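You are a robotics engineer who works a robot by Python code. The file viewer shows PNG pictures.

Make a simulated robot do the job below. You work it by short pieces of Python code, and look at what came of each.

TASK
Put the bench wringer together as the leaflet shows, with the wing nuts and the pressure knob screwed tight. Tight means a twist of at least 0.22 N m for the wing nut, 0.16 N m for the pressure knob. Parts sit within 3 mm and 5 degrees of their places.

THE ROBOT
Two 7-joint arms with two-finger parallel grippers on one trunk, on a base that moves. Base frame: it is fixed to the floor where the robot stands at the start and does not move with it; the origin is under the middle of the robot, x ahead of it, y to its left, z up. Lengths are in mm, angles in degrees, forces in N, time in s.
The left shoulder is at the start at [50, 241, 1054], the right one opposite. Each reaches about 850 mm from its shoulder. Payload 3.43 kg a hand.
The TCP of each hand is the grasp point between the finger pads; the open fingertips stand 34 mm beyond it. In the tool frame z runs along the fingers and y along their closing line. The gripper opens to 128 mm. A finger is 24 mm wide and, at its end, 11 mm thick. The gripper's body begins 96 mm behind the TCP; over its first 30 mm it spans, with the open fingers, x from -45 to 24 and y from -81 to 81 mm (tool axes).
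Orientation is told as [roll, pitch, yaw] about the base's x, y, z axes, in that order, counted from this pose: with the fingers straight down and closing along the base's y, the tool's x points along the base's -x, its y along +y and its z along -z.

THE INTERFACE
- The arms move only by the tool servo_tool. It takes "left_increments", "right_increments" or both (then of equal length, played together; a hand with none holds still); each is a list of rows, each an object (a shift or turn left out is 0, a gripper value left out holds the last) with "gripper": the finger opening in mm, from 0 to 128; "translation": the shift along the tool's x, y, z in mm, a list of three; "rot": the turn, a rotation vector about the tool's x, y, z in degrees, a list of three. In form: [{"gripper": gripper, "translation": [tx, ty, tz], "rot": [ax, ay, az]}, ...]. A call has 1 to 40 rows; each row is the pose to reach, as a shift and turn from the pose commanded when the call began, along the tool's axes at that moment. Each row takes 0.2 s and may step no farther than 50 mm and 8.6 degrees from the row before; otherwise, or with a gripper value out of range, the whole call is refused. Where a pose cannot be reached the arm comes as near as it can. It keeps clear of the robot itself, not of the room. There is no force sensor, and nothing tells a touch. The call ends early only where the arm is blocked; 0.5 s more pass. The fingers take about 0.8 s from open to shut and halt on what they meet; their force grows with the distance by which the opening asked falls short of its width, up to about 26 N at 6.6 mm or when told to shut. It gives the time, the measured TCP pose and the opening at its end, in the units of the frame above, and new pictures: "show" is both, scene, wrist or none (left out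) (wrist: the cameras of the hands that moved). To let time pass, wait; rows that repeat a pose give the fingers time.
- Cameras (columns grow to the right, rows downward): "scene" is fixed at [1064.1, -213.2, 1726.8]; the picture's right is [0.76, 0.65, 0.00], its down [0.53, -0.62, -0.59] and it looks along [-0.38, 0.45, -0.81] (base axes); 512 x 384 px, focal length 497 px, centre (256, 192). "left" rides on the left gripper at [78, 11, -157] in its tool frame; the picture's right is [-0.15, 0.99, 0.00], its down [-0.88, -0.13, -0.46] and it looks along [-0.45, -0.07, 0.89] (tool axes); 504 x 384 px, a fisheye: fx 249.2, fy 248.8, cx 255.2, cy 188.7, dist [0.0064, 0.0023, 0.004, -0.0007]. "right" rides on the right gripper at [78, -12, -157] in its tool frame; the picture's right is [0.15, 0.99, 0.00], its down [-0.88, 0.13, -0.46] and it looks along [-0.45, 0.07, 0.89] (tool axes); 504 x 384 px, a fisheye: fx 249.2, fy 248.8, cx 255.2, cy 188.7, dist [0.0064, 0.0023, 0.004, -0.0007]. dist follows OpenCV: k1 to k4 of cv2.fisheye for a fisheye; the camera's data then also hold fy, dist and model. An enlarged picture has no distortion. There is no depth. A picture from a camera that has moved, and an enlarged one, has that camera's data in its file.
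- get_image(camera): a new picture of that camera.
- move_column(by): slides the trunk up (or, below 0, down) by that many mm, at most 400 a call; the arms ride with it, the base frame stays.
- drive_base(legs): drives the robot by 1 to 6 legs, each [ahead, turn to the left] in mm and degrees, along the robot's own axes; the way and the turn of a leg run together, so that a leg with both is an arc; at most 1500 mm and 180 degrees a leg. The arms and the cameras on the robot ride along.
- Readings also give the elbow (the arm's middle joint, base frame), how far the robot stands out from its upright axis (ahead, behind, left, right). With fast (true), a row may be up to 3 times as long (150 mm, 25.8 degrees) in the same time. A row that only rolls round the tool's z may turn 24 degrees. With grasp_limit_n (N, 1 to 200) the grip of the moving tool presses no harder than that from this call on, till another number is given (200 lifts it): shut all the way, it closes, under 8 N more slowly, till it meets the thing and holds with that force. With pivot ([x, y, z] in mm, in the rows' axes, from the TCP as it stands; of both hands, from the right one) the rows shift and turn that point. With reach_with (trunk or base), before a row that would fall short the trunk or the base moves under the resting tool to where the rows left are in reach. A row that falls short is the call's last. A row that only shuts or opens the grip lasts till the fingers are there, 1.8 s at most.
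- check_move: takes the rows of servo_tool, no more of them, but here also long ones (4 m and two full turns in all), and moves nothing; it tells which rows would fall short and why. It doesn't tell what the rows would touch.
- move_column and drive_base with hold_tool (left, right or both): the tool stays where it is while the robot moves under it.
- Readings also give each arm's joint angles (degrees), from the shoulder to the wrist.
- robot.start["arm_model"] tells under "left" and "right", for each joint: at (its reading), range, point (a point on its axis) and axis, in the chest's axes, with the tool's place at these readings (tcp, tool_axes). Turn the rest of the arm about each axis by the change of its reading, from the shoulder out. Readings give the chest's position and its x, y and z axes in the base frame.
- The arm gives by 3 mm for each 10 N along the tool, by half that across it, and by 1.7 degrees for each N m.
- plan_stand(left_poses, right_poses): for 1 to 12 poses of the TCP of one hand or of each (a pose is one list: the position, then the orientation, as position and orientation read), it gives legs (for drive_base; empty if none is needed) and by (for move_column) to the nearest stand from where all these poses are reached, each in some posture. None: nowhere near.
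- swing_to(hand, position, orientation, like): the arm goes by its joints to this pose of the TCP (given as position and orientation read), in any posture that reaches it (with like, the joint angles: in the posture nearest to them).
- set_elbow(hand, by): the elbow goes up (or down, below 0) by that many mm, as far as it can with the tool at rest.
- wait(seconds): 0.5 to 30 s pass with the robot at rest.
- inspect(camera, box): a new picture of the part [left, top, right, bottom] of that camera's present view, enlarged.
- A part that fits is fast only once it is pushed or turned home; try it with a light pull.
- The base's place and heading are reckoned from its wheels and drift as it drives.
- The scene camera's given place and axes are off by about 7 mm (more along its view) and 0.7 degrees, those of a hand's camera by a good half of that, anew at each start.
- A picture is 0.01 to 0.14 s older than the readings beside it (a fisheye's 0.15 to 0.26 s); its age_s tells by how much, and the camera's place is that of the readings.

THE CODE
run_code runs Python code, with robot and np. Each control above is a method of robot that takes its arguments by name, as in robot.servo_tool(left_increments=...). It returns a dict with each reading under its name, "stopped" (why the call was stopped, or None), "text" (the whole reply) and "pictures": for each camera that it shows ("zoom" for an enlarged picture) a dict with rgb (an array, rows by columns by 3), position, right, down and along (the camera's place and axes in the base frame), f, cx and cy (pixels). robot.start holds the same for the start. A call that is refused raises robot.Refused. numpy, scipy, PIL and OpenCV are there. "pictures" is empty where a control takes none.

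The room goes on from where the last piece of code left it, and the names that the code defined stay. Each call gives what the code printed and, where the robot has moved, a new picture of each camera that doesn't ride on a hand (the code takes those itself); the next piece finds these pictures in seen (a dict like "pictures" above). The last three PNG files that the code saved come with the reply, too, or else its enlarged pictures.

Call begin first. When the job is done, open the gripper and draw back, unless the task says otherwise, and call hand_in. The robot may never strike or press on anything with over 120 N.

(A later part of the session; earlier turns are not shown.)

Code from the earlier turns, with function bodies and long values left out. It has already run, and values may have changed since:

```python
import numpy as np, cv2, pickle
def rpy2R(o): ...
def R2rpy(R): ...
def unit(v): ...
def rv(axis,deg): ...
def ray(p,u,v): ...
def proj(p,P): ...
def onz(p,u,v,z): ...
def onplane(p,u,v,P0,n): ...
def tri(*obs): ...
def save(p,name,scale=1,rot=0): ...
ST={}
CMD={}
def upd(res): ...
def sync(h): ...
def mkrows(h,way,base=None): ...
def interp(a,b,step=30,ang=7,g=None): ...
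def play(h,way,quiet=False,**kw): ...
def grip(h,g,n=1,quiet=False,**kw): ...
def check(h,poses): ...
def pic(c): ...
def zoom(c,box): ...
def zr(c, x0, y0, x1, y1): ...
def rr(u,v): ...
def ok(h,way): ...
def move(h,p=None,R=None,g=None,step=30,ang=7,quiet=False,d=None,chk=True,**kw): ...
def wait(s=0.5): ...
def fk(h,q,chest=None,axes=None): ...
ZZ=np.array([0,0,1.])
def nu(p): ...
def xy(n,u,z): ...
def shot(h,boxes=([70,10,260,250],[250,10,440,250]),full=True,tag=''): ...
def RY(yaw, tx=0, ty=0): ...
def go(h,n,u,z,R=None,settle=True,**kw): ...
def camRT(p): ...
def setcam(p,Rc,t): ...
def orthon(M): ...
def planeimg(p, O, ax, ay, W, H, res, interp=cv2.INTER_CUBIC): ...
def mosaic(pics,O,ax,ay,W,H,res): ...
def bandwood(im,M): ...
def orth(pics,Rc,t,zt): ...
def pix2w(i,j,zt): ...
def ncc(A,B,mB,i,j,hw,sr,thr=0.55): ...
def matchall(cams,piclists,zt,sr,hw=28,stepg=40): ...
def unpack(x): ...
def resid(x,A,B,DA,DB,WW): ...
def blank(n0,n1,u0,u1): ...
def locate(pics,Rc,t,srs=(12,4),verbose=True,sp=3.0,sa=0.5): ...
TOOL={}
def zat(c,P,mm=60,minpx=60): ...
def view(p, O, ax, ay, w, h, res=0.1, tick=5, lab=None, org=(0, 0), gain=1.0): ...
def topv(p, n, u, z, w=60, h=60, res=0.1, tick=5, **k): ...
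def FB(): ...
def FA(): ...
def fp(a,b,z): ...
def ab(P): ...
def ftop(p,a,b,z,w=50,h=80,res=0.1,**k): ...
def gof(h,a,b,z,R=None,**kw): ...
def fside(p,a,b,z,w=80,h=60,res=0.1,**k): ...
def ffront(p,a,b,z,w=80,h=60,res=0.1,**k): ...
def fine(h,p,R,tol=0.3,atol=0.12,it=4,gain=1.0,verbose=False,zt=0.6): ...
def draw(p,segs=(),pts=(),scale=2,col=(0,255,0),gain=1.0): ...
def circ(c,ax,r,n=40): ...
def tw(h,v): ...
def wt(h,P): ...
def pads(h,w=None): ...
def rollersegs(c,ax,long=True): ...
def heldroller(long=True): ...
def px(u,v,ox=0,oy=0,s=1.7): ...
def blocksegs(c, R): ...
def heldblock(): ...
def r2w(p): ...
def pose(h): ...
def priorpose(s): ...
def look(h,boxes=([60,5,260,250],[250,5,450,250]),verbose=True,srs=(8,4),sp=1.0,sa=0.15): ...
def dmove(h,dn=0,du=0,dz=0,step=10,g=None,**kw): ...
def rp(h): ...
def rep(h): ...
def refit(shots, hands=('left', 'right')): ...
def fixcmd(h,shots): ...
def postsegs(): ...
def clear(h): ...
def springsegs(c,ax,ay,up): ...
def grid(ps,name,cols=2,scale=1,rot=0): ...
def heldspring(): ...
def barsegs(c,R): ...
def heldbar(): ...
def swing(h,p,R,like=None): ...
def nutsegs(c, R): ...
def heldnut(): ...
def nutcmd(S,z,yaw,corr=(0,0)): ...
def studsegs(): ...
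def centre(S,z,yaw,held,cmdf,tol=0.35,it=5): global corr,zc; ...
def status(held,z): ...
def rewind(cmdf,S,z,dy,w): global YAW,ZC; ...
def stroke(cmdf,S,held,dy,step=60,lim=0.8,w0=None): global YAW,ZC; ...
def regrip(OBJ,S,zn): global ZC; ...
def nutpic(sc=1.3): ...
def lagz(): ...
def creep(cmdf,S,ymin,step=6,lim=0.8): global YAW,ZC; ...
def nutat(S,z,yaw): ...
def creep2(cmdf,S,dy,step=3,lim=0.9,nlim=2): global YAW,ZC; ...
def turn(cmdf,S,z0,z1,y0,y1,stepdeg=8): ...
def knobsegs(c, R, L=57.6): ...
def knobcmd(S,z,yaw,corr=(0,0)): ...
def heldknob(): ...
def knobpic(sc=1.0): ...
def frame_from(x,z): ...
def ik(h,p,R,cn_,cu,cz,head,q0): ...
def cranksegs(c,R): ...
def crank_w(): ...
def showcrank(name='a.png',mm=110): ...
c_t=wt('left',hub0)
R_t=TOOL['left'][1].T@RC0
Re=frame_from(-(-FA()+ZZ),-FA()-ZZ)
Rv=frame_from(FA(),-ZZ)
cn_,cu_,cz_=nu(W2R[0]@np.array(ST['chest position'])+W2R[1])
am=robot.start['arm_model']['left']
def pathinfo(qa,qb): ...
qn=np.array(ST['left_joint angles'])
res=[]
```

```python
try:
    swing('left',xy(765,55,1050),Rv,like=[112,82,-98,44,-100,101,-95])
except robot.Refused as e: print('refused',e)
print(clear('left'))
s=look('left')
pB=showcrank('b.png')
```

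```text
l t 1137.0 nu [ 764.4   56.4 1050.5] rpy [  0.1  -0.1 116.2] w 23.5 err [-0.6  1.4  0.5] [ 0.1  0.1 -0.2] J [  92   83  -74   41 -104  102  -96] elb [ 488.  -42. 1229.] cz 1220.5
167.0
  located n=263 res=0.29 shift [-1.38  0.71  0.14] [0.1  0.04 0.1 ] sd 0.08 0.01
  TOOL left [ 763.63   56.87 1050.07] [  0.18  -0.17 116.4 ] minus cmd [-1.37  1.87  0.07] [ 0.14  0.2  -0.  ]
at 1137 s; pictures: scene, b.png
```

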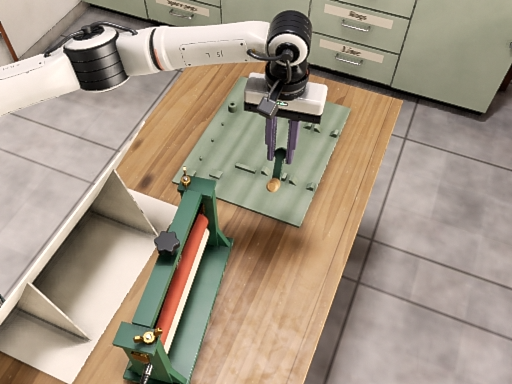

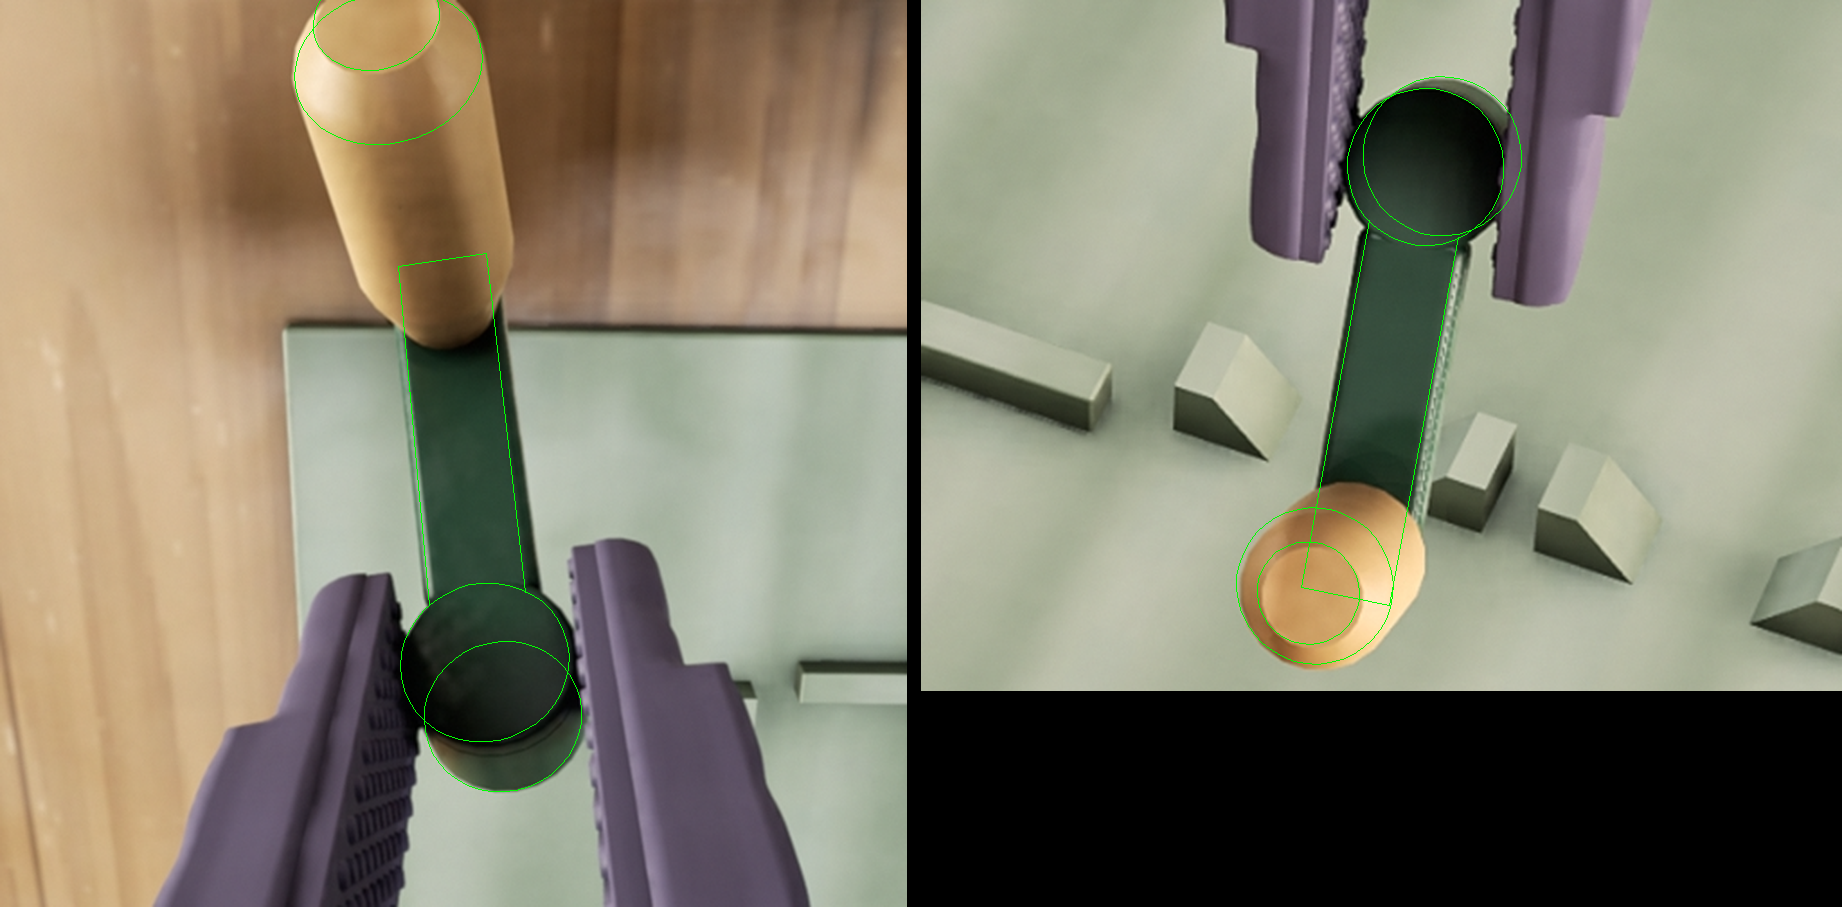

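```python
go('left',810,-90,1080,Rv,step=20,ang=5)
print(clear('left'))
if ST['left_joint angles'][1]<85:
    go('left',810,-250,1130,Rv,step=20,ang=5); print(clear('left'))
    s1=look('left')
    go('left',760,-440,1140,Rv,step=20,ang=5); print(clear('left'))
    s2=look('left')
```

```text
l t 1139.6 nu [ 809.3  -90.  1079.7] rpy [  0.    0.2 116.3] w 23.5 err [-0.7 -0.  -0.3] [-0.2 -0.  -0.1] J [  92   74  -71   55 -102  107  -74] elb [ 521.  -72. 1230.] cz 1220.5
167.0
l t 1142.3 nu [ 810.7 -247.8 1129.5] rpy [  0.    0.2 116.3] w 23.5 err [ 0.7  2.2 -0.5] [-0.2 -0.  -0.1] J [ 97  61 -72  65 -98 113 -51] elb [ 559. -125. 1248.] cz 1224.3
181.0
  located n=258 res=0.23 shift [-1.65  1.12 -0.04] [0.08 0.01 0.07] sd 0.07 0.008
  TOOL left [ 808.93 -246.98 1129.02] [ -0.     0.13 116.44] minus cmd [-1.07  3.02 -0.98] [-0.13 -0.03  0.04]
l t 1145.2 nu [ 759.  -439.7 1138.6] rpy [  0.    0.2 116.3] w 23.5 err [-1.   0.3 -1.4] [-0.2 -0.  -0.1] J [107  44 -89  72 -82 106 -24] elb [ 587. -208. 1287.] cz 1217.8
202.0
  located n=378 res=0.23 shift [-0.11  1.72  0.3 ] [0.02 0.03 0.07] sd 0.09 0.009
  TOOL left [ 758.62 -438.36 1139.02] [  0.01   0.16 116.44] minus cmd [-1.38  1.64 -0.98] [-0.16 -0.02  0.04]
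at 1145 s; pictures: scene, 2493_zoom.png, 2498_zoom.png, 2499_zoom.png
```

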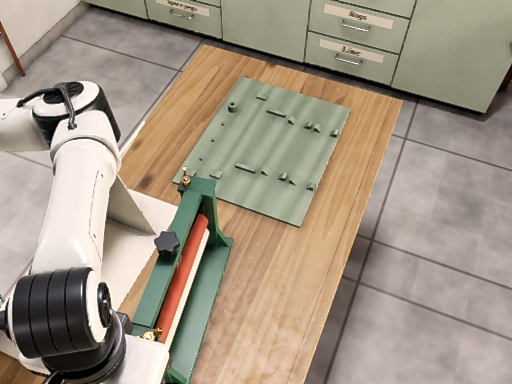

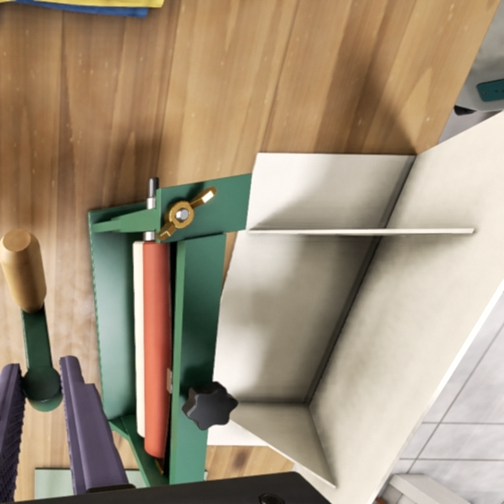

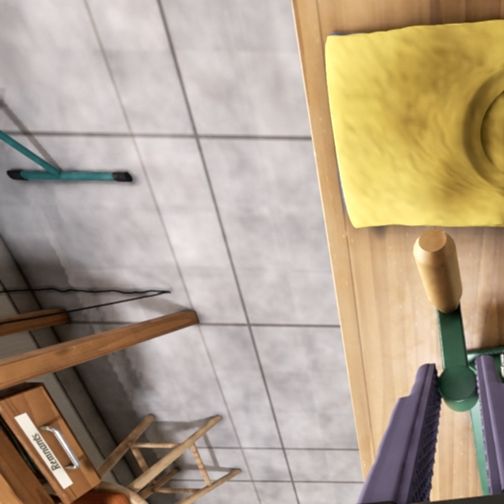

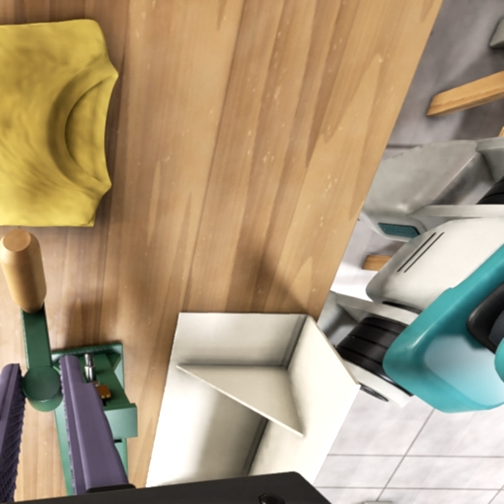

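```python
refit([s1,s2]); sync('left')
print(ab(CMD['left'][0]))
gof('left',260,20,1060,Re,step=15,ang=4); print(clear('left'))
s3=look('left')
gof('left',255,0,985,Re,step=15,ang=4); print(clear('left'))
s4=look('left')
pl=robot.get_image(camera='left')['pictures']['left']
grid([pl],'a.png',scale=2,cols=1)
```

```text
refit yaw 0.07 total b [-8.67 -8.48  0.  ]
[ 247.6    49.22 1138.6 ]
l t 1148.5 nu [ 731.9 -455.8 1061.6] rpy [ -0.2 -45.1 116.7] w 23.5 err [ 0.7 -0.7  1.6] [ 0.1 -0.1  0.2] J [ 106    9 -133   47  -70  115  -29] elb [ 574. -398. 1293.] cz 1218.3
206.0
  located n=265 res=0.27 shift [-0.04  0.2  -0.74] [ 0.11 -0.01 -0.07] sd 0.07 0.01
  TOOL left [ 732.2  -455.07 1060.79] [ -0.25 -45.23 116.58] minus cmd [0.96 0.05 0.79] [ 0.26 -0.14  0.  ]
l t 1151.2 nu [ 712.9 -454.9  987.2] rpy [ -0.2 -45.1 116.6] w 23.5 err [ 2.2 -1.4  2.2] [ 0.1 -0.1  0.1] J [ 101   10 -132   53  -71  109  -21] elb [ 580. -387. 1267.] cz 1218.3
187.0
  located n=274 res=0.27 shift [0.26 0.82 0.02] [ 0.09 -0.02 -0.01] sd 0.06 0.009
  TOOL left [ 712.66 -454.02  987.62] [ -0.25 -45.22 116.58] minus cmd [ 1.96 -0.57  2.62] [ 0.25 -0.14  0.01]
at 1151 s; pictures: scene, a.png
```

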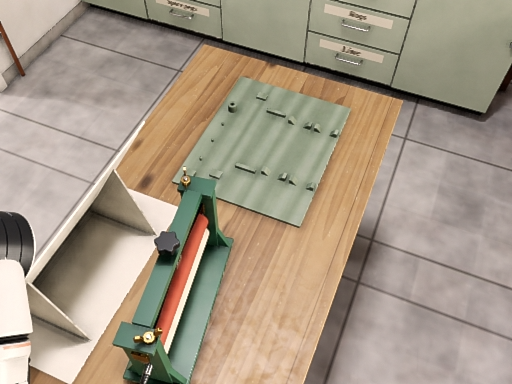

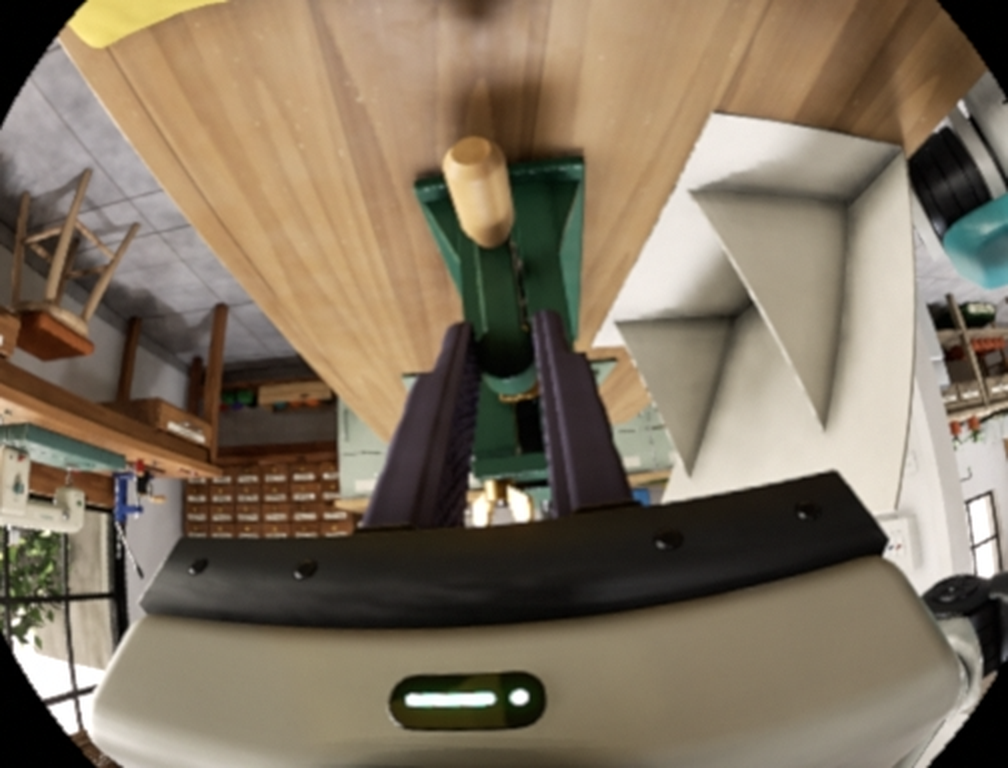

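```python
fixcmd('left',[s4])
SP=fp(182,-0.6,885)
def spsegs(tip=None,b=-0.6,z=885,a1=182):
    return [circ(fp(a1,b,z),FA(),3.6),circ(fp(a1-1.7,b,z),FA(),5.3),circ(fp(165,b,z),FA(),5.3)]
obs=[]
for (a_,b_,z_) in [(250,55,930),(250,-55,930)]:
    gof('left',a_,b_,z_,Re,step=12,ang=4); print(clear('left'))
    look('left'); obs.append(zat('left',SP-8*FA(),50))
obs.append(zat('scene',SP-8*FA(),50))
grid([draw(o,spsegs(),scale=1.8,gain=1.3) for o in obs],'a.png')
print([o['rgb'].shape for o in obs])
```

```text
cmd fix [ 1.96 -0.57  2.62] [ 0.25 -0.14  0.01]
l t 1153.6 nu [ 764.2 -437.9  929.2] rpy [  0.5 -44.9 115.9] w 23.5 err [ 0.   1.6 -0.8] [-0.2  0.3 -0.1] J [  87    4 -135   24  -76  106  -38] elb [ 568. -423. 1186.] cz 1218.3
129.0
  located n=208 res=0.24 shift [ 0.01  0.16 -0.32] [ 0.12 -0.03  0.09] sd 0.04 0.008
  TOOL left [ 763.72 -437.65  929.61] [  0.48 -45.08 116.02] minus cmd [-0.42  1.88 -0.39] [ 0.03  0.35 -0.04]
l t 1156.5 nu [ 654.2 -457.3  928.1] rpy [  0.6 -45.1 116. ] w 23.5 err [-1.4  0.2 -1.9] [0.  0.4 0. ] J [  96   14 -127   67  -73  105   -7] elb [ 588. -374. 1239.] cz 1216.2
169.0
  located n=240 res=0.29 shift [0.73 0.1  0.25] [ 0.02 -0.07 -0.  ] sd 0.06 0.01
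  TOOL left [ 654.72 -456.65  929.13] [  0.45 -45.09 116.05] minus cmd [-0.9   0.85 -0.87] [ 0.04  0.33 -0.04]
[(504, 504, 3), (504, 504, 3), (384, 512, 3)]
at 1156 s; pictures: scene, a.png
```

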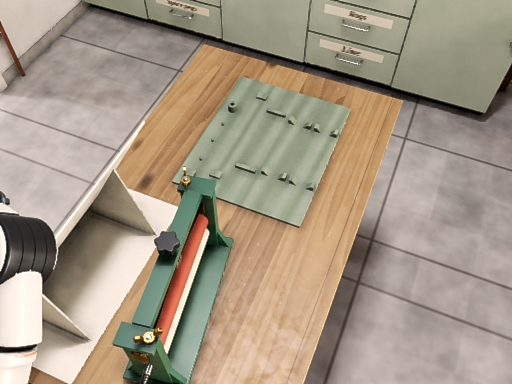

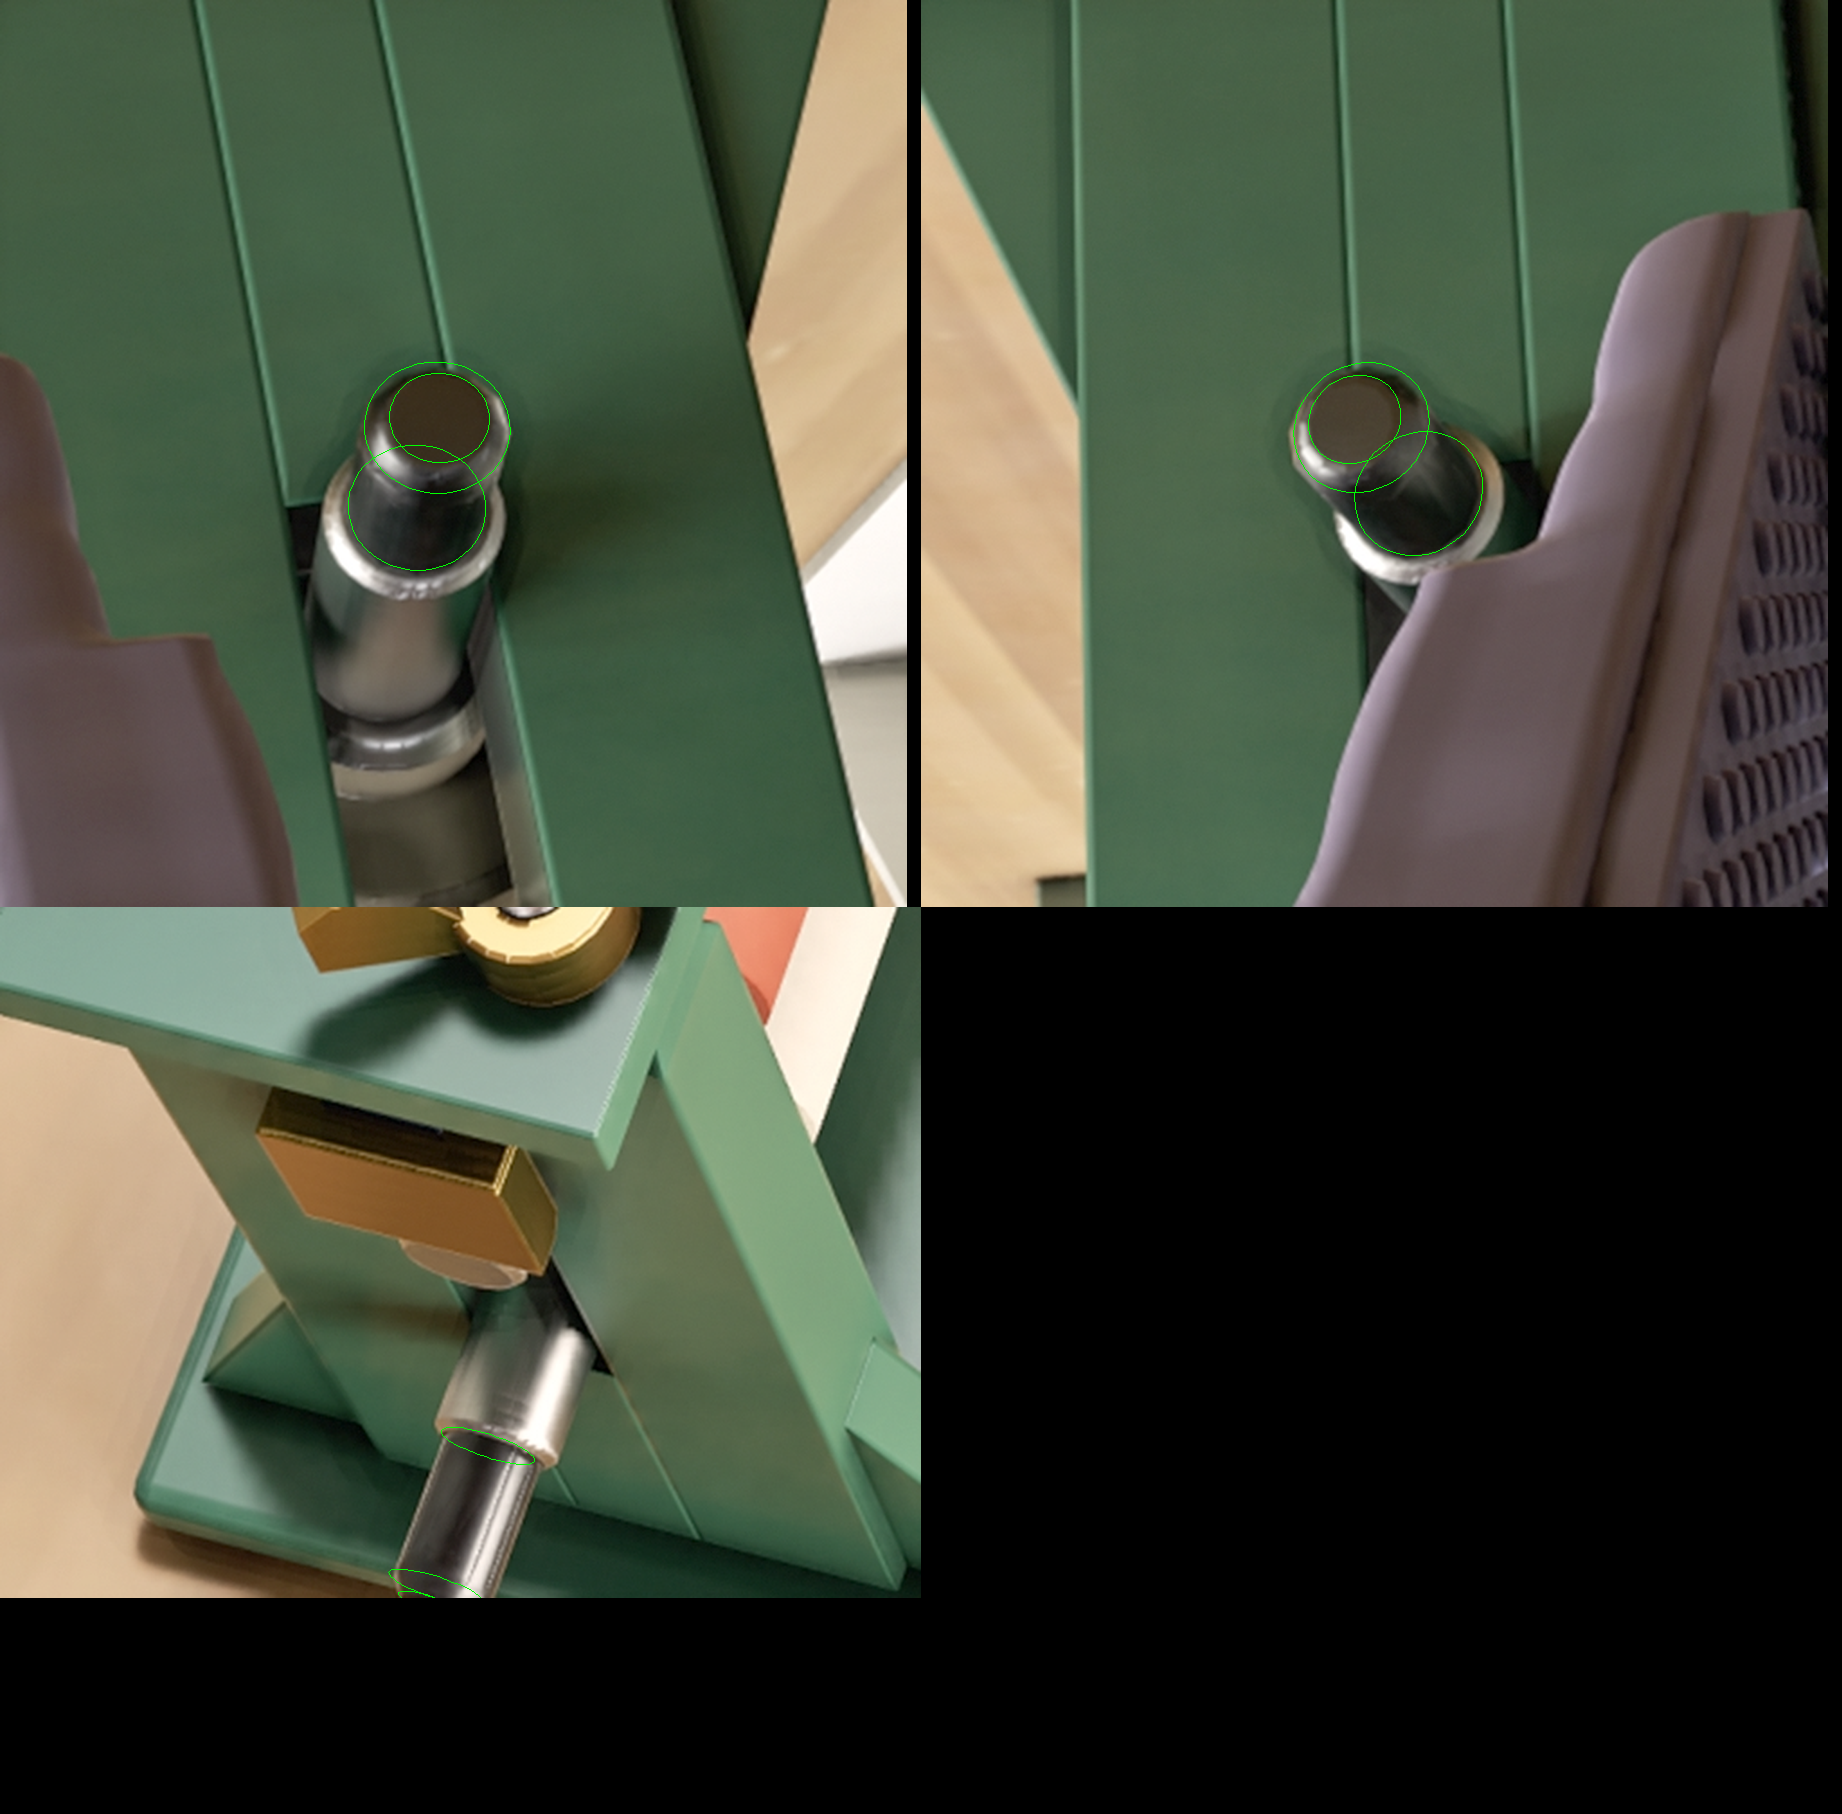

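```python
RCe=np.column_stack([-ZZ,np.cross(FA(),-ZZ),FA()])
B0,Z0=-0.3,885.1
def crank_state(verbose=True):
    c,R=crank_w(); a_=ab(c)
    ax=R[:,2]; 
    tilt=np.degrees([np.dot(ax,FB()),ax[2],np.dot(R[:,0],FB())])
    if verbose: print('  crank a,b,z',np.round(a_,2),'axis tilt b,z / arm roll',np.round(tilt,2))
    return a_,tilt
def crank_corr(a=None,gain=1.0,step=3):
    c,R=crank_w(); a_=ab(c)
    ct=fp(a_[0] if a is None else a,B0,Z0)
    Rg=RCe@R_t.T; pg=ct-Rg@c_t
    p,Rc=CMD['left']
    move('left',p+gain*(pg-TOOL['left'][0]),Rg@TOOL['left'][1].T@Rc,step=step,ang=2)
Rg=RCe@R_t.T
move('left',fp(205,B0,Z0+20)-Rg@c_t,Rg,step=10,ang=3)
move('left',fp(198,B0,Z0)-Rg@c_t,Rg,step=5,ang=3)
look('left'); crank_state()
crank_corr(194); look('left'); crank_state(); print(clear('left'))
def showins(name='a.png'):
    c,R=crank_w()
    p1=zat('left',c+R@np.array([15,0,15]),100)
    p2=zat('scene',fp(175,0,890),90)
    pr=robot.get_image(camera='right')['pictures']['right']
    grid([draw(p1,cranksegs(c,R)+spsegs(b=B0,z=Z0),scale=1.8,gain=1.3),draw(p2,cranksegs(c,R)+spsegs(b=B0,z=Z0),scale=1.8),draw(pr,[],scale=1.8)],name)
showins()
```

```text
l t 1158.1 nu [ 707.4 -437.8  918. ] rpy [  0.7 -45.1 115.9] w 23.5 err [-0.3  0.3 -2.7] [0.2 0.5 0.1] J [  93   13 -129   54  -77  105  -18] elb [ 590. -376. 1222.] cz 1216.2
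l t 1159.6 nu [ 704.6 -430.2  900.2] rpy [  0.6 -45.1 116. ] w 23.5 err [-1.9  1.  -0.5] [0.2 0.4 0.1] J [  91   14 -130   54  -78  103  -18] elb [ 588. -373. 1209.] cz 1216.2
  located n=208 res=0.25 shift [1.08 0.31 0.13] [ 0.06 -0.01 -0.01] sd 0.04 0.008
  TOOL left [ 705.94 -430.52  900.08] [  0.45 -45.13 116.03] minus cmd [-0.52  0.64 -0.58] [0.23 0.34 0.06]
  crank a,b,z [197.21  -0.83 884.69] axis tilt b,z / arm roll [ 0.06 -0.28 -0.29]
l t 1160.5 nu [ 705.9 -427.3  899.7] rpy [  0.1 -44.6 116.1] w 23.5 err [-0.5  0.5 -1.5] [-0.   0.3 -0.1] J [  92   15 -130   56  -78  102  -17] elb [ 588. -370. 1212.] cz 1216.2
  located n=212 res=0.24 shift [ 0.76  0.3  -0.23] [-0.04  0.09  0.11] sd 0.04 0.008
  TOOL left [ 706.09 -427.12  900.05] [  0.31 -44.62 116.13] minus cmd [-0.24  0.74 -1.18] [-0.02  0.49  0.13]
  crank a,b,z [194.01  -0.1  884.36] axis tilt b,z / arm roll [ 0.07  0.23 -0.2 ]
151.0
at 1160 s; pictures: scene, a.png
```

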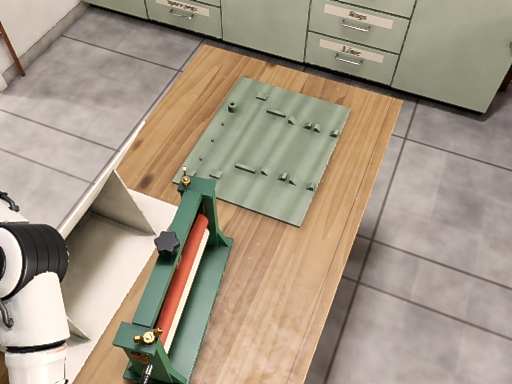

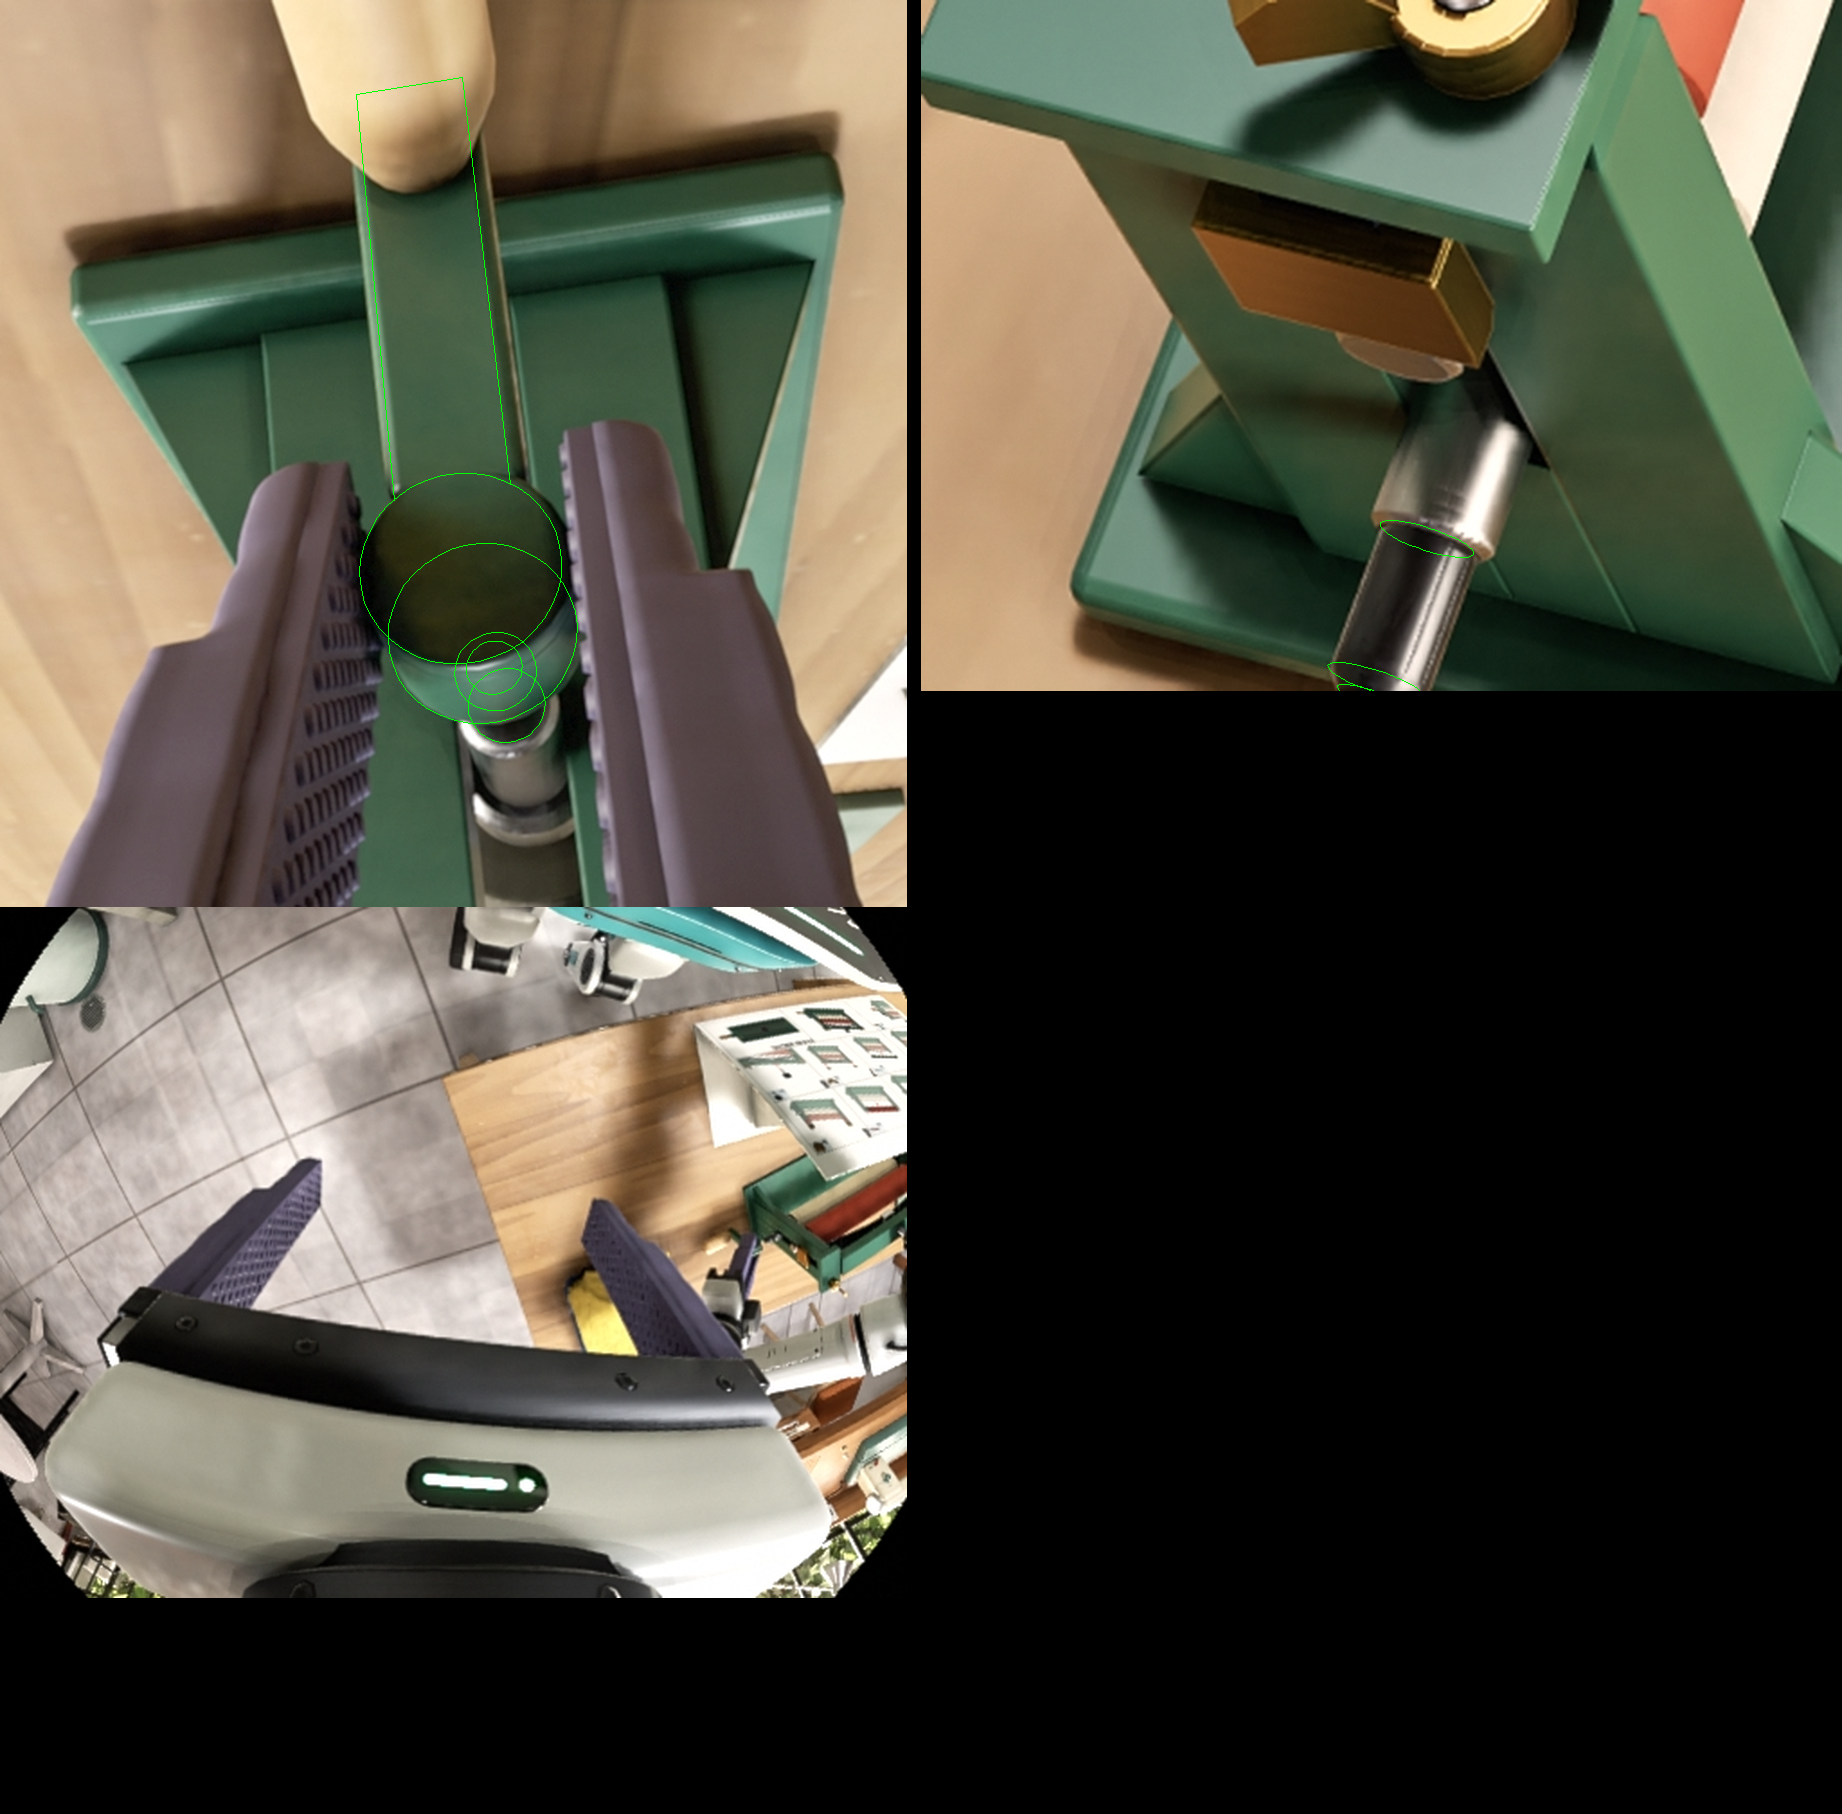

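```python
for a_ in (188,184):
    crank_corr(a_); look('left'); crank_state()
def push(d,db=0,dz=0):
    p,R=CMD['left']; move('left',p-d*FA()+db*FB()+dz*ZZ,R,step=1.5,quiet=True)
    look('left',verbose=False); e=TOOL['left'][0]-CMD['left'][0]
    print('push',d,'lag a,b,z',np.round([e@FA(),e@FB(),e[2]],2),'w',ST['left_gripper_width'],end=' '); return crank_state()
st_=push(0)
showins()
```

```text
l t 1161.2 nu [ 704.8 -422.1  900.2] rpy [ -0.5 -44.7 116.7] w 23.5 err [-0.3 -0.1 -1.6] [-0.1  0.1  0.2] J [  92   16 -130   58  -78  102  -16] elb [ 591. -364. 1218.] cz 1216.2
  located n=207 res=0.24 shift [ 0.42 -0.86  0.04] [ 0.03  0.02 -0.03] sd 0.04 0.008
  TOOL left [ 704.84 -422.79  900.7 ] [ -0.49 -44.75 116.65] minus cmd [-0.22 -0.74 -1.13] [-0.07  0.11  0.14]
  crank a,b,z [189.5   -0.43 885.09] axis tilt b,z / arm roll [0.01 0.1  0.37]
l t 1162.0 nu [ 703.6 -416.4  899.4] rpy [  0.4 -45.  116. ] w 23.5 err [-0.8  0.2 -2.4] [0.  0.4 0.1] J [  92   16 -130   59  -78  102  -16] elb [ 590. -358. 1219.] cz 1216.2
  located n=194 res=0.26 shift [0.08 1.17 1.2 ] [-0.   -0.2   0.07] sd 0.05 0.009
  TOOL left [ 704.   -414.95  900.73] [  0.18 -44.98 116.22] minus cmd [-0.4   1.66 -1.06] [0.04 0.23 0.2 ]
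  crank a,b,z [181.57  -0.14 885.25] axis tilt b,z / arm roll [ 0.06 -0.13 -0.1 ]
push 0 lag a,b,z [-0.88  0.04 -1.39] w 23.5   crank a,b,z [182.39   0.03 884.92] axis tilt b,z / arm roll [ 0.04 -0.14 -0.1 ]
at 1162 s; pictures: scene, a.png
```

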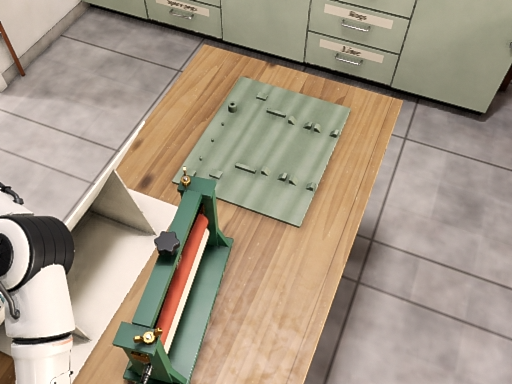

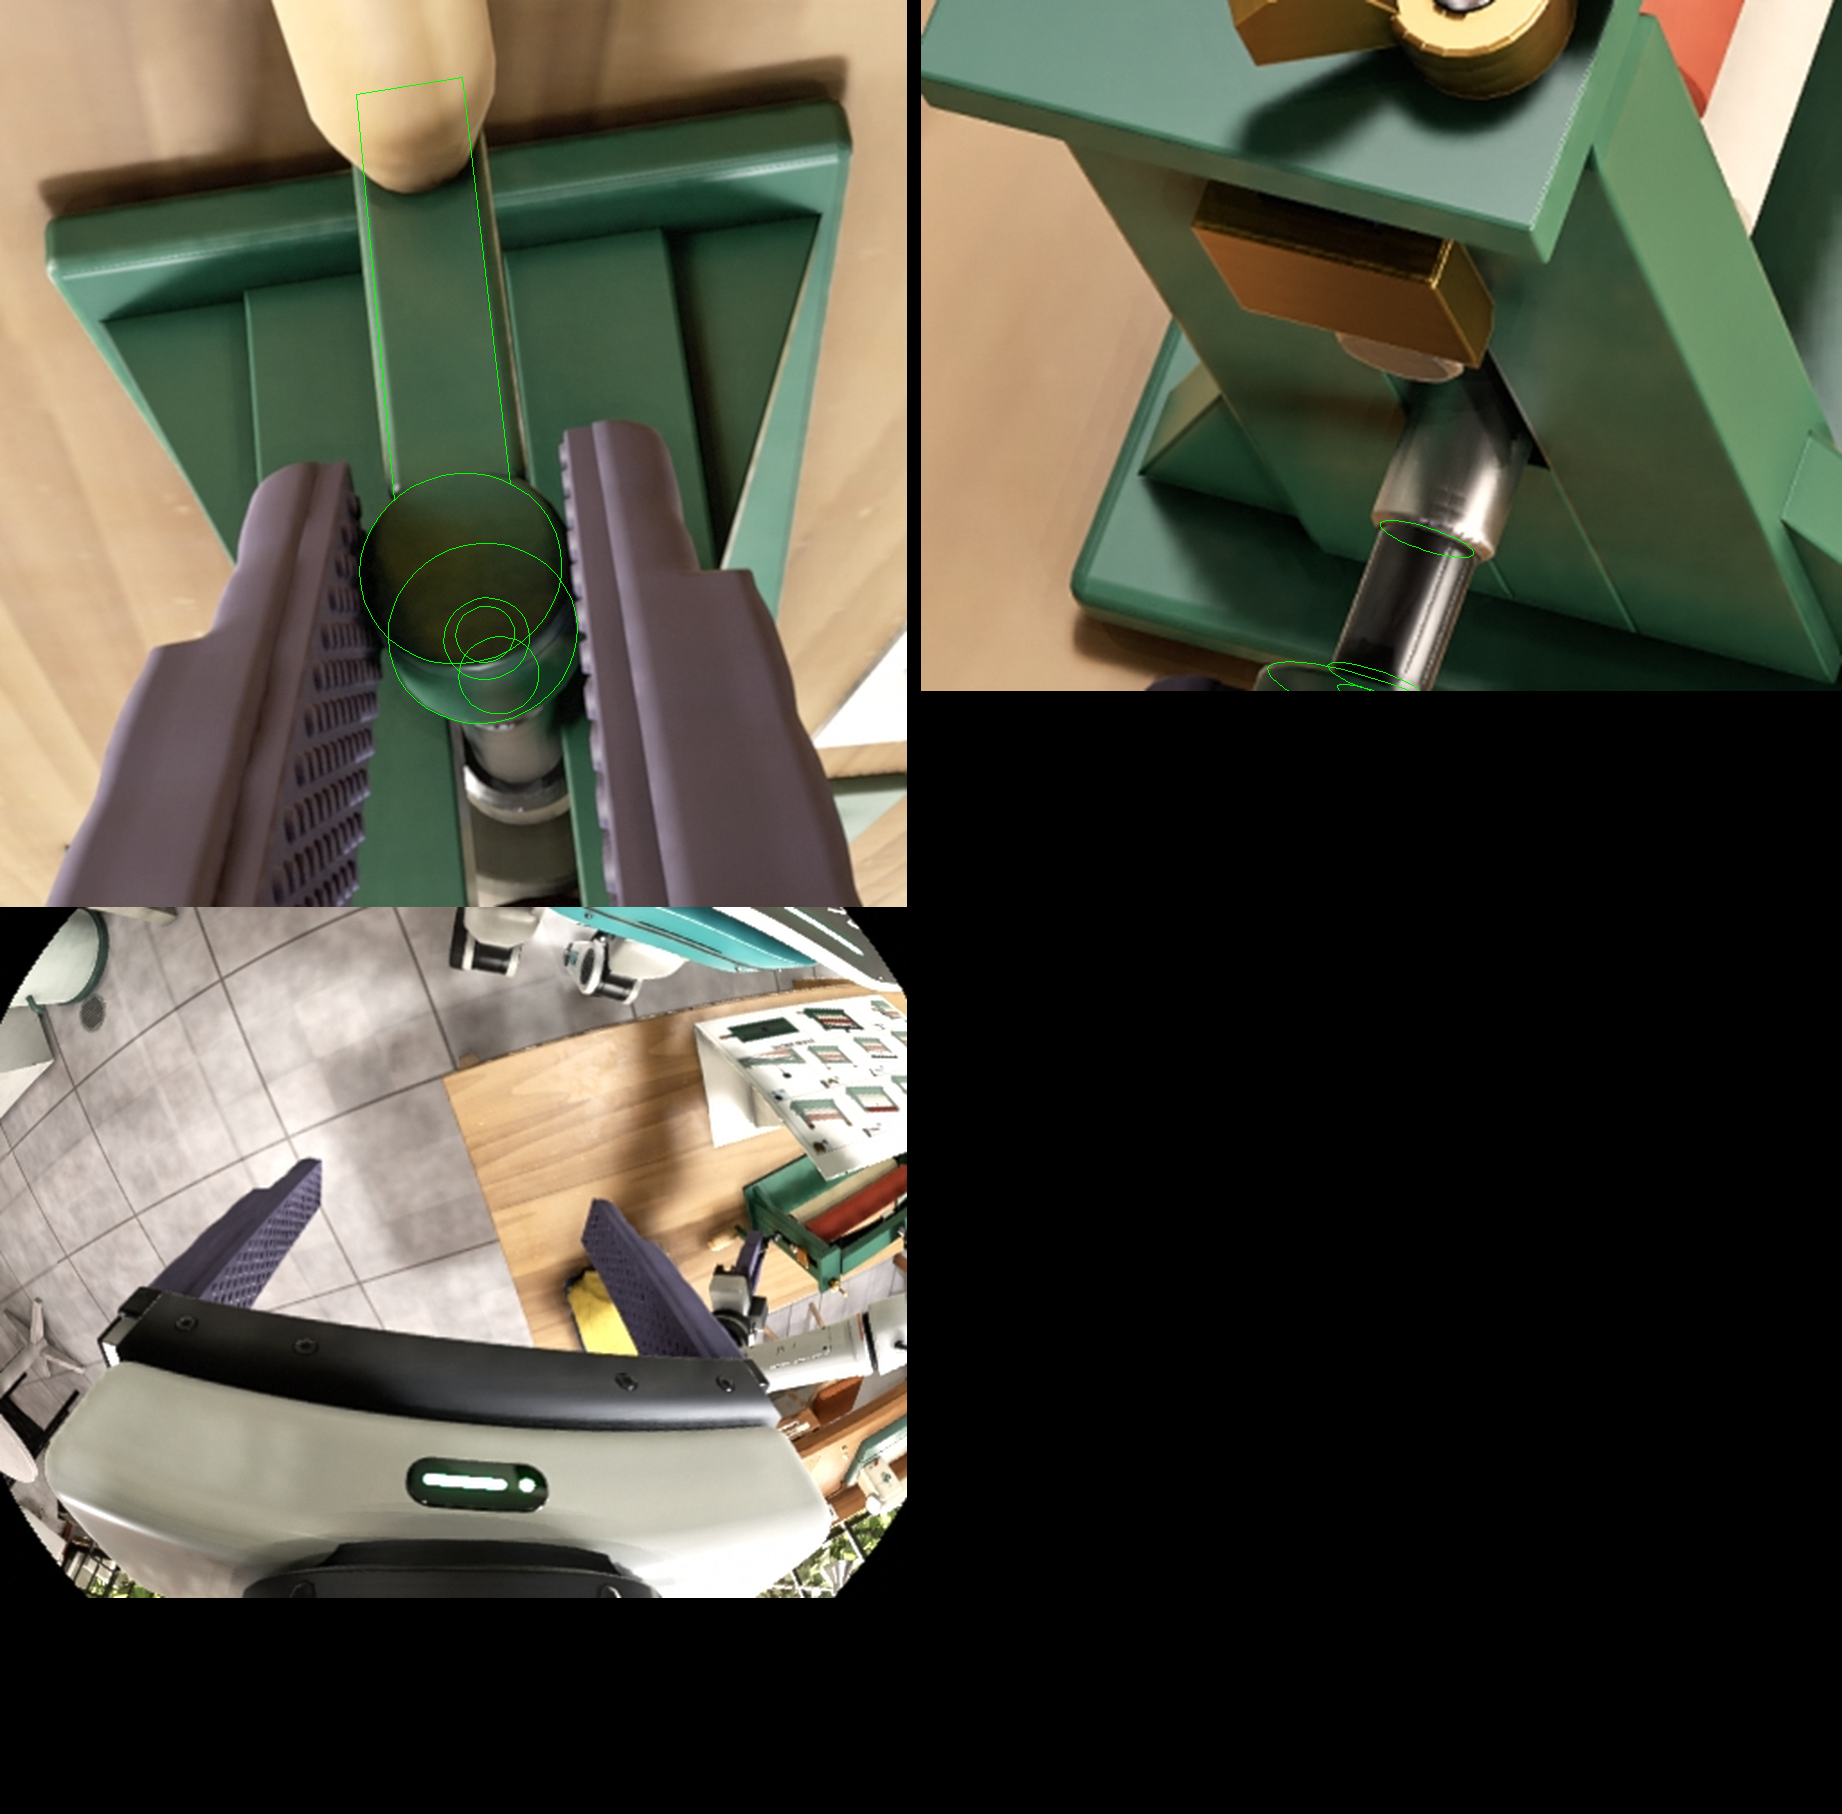

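```python
def showins(name='a.png'):
    c,R=crank_w()
    p1=zat('left',c+R@np.array([22,0,25]),110)
    p2=zat('scene',fp(170,0,890),70)
    grid([draw(p1,cranksegs(c,R),scale=1.8,gain=1.3),draw(p2,cranksegs(c,R)+spsegs(b=B0,z=Z0),scale=1.8)],name)
for i in range(4):
    a_,t_=push(2)
    if (TOOL['left'][0]-CMD['left'][0])@FA()>2.0: break
showins()
```

```text
push 2 lag a,b,z [-0.21 -0.15 -1.21] w 23.5   crank a,b,z [181.07  -0.16 885.08] axis tilt b,z / arm roll [ 0.05 -0.11 -0.08]
push 2 lag a,b,z [ 0.7  -0.37 -1.  ] w 23.5   crank a,b,z [179.98  -0.37 885.29] axis tilt b,z / arm roll [ 0.04 -0.1  -0.08]
push 2 lag a,b,z [-0.16  0.06 -1.1 ] w 23.5   crank a,b,z [177.09   0.04 885.23] axis tilt b,z / arm roll [ 0.05 -0.16 -0.1 ]
push 2 lag a,b,z [ 0.38  0.01 -0.61] w 23.5   crank a,b,z [175.66   0.01 885.67] axis tilt b,z / arm roll [ 0.04 -0.07 -0.07]
at 1165 s; pictures: scene, a.png
```

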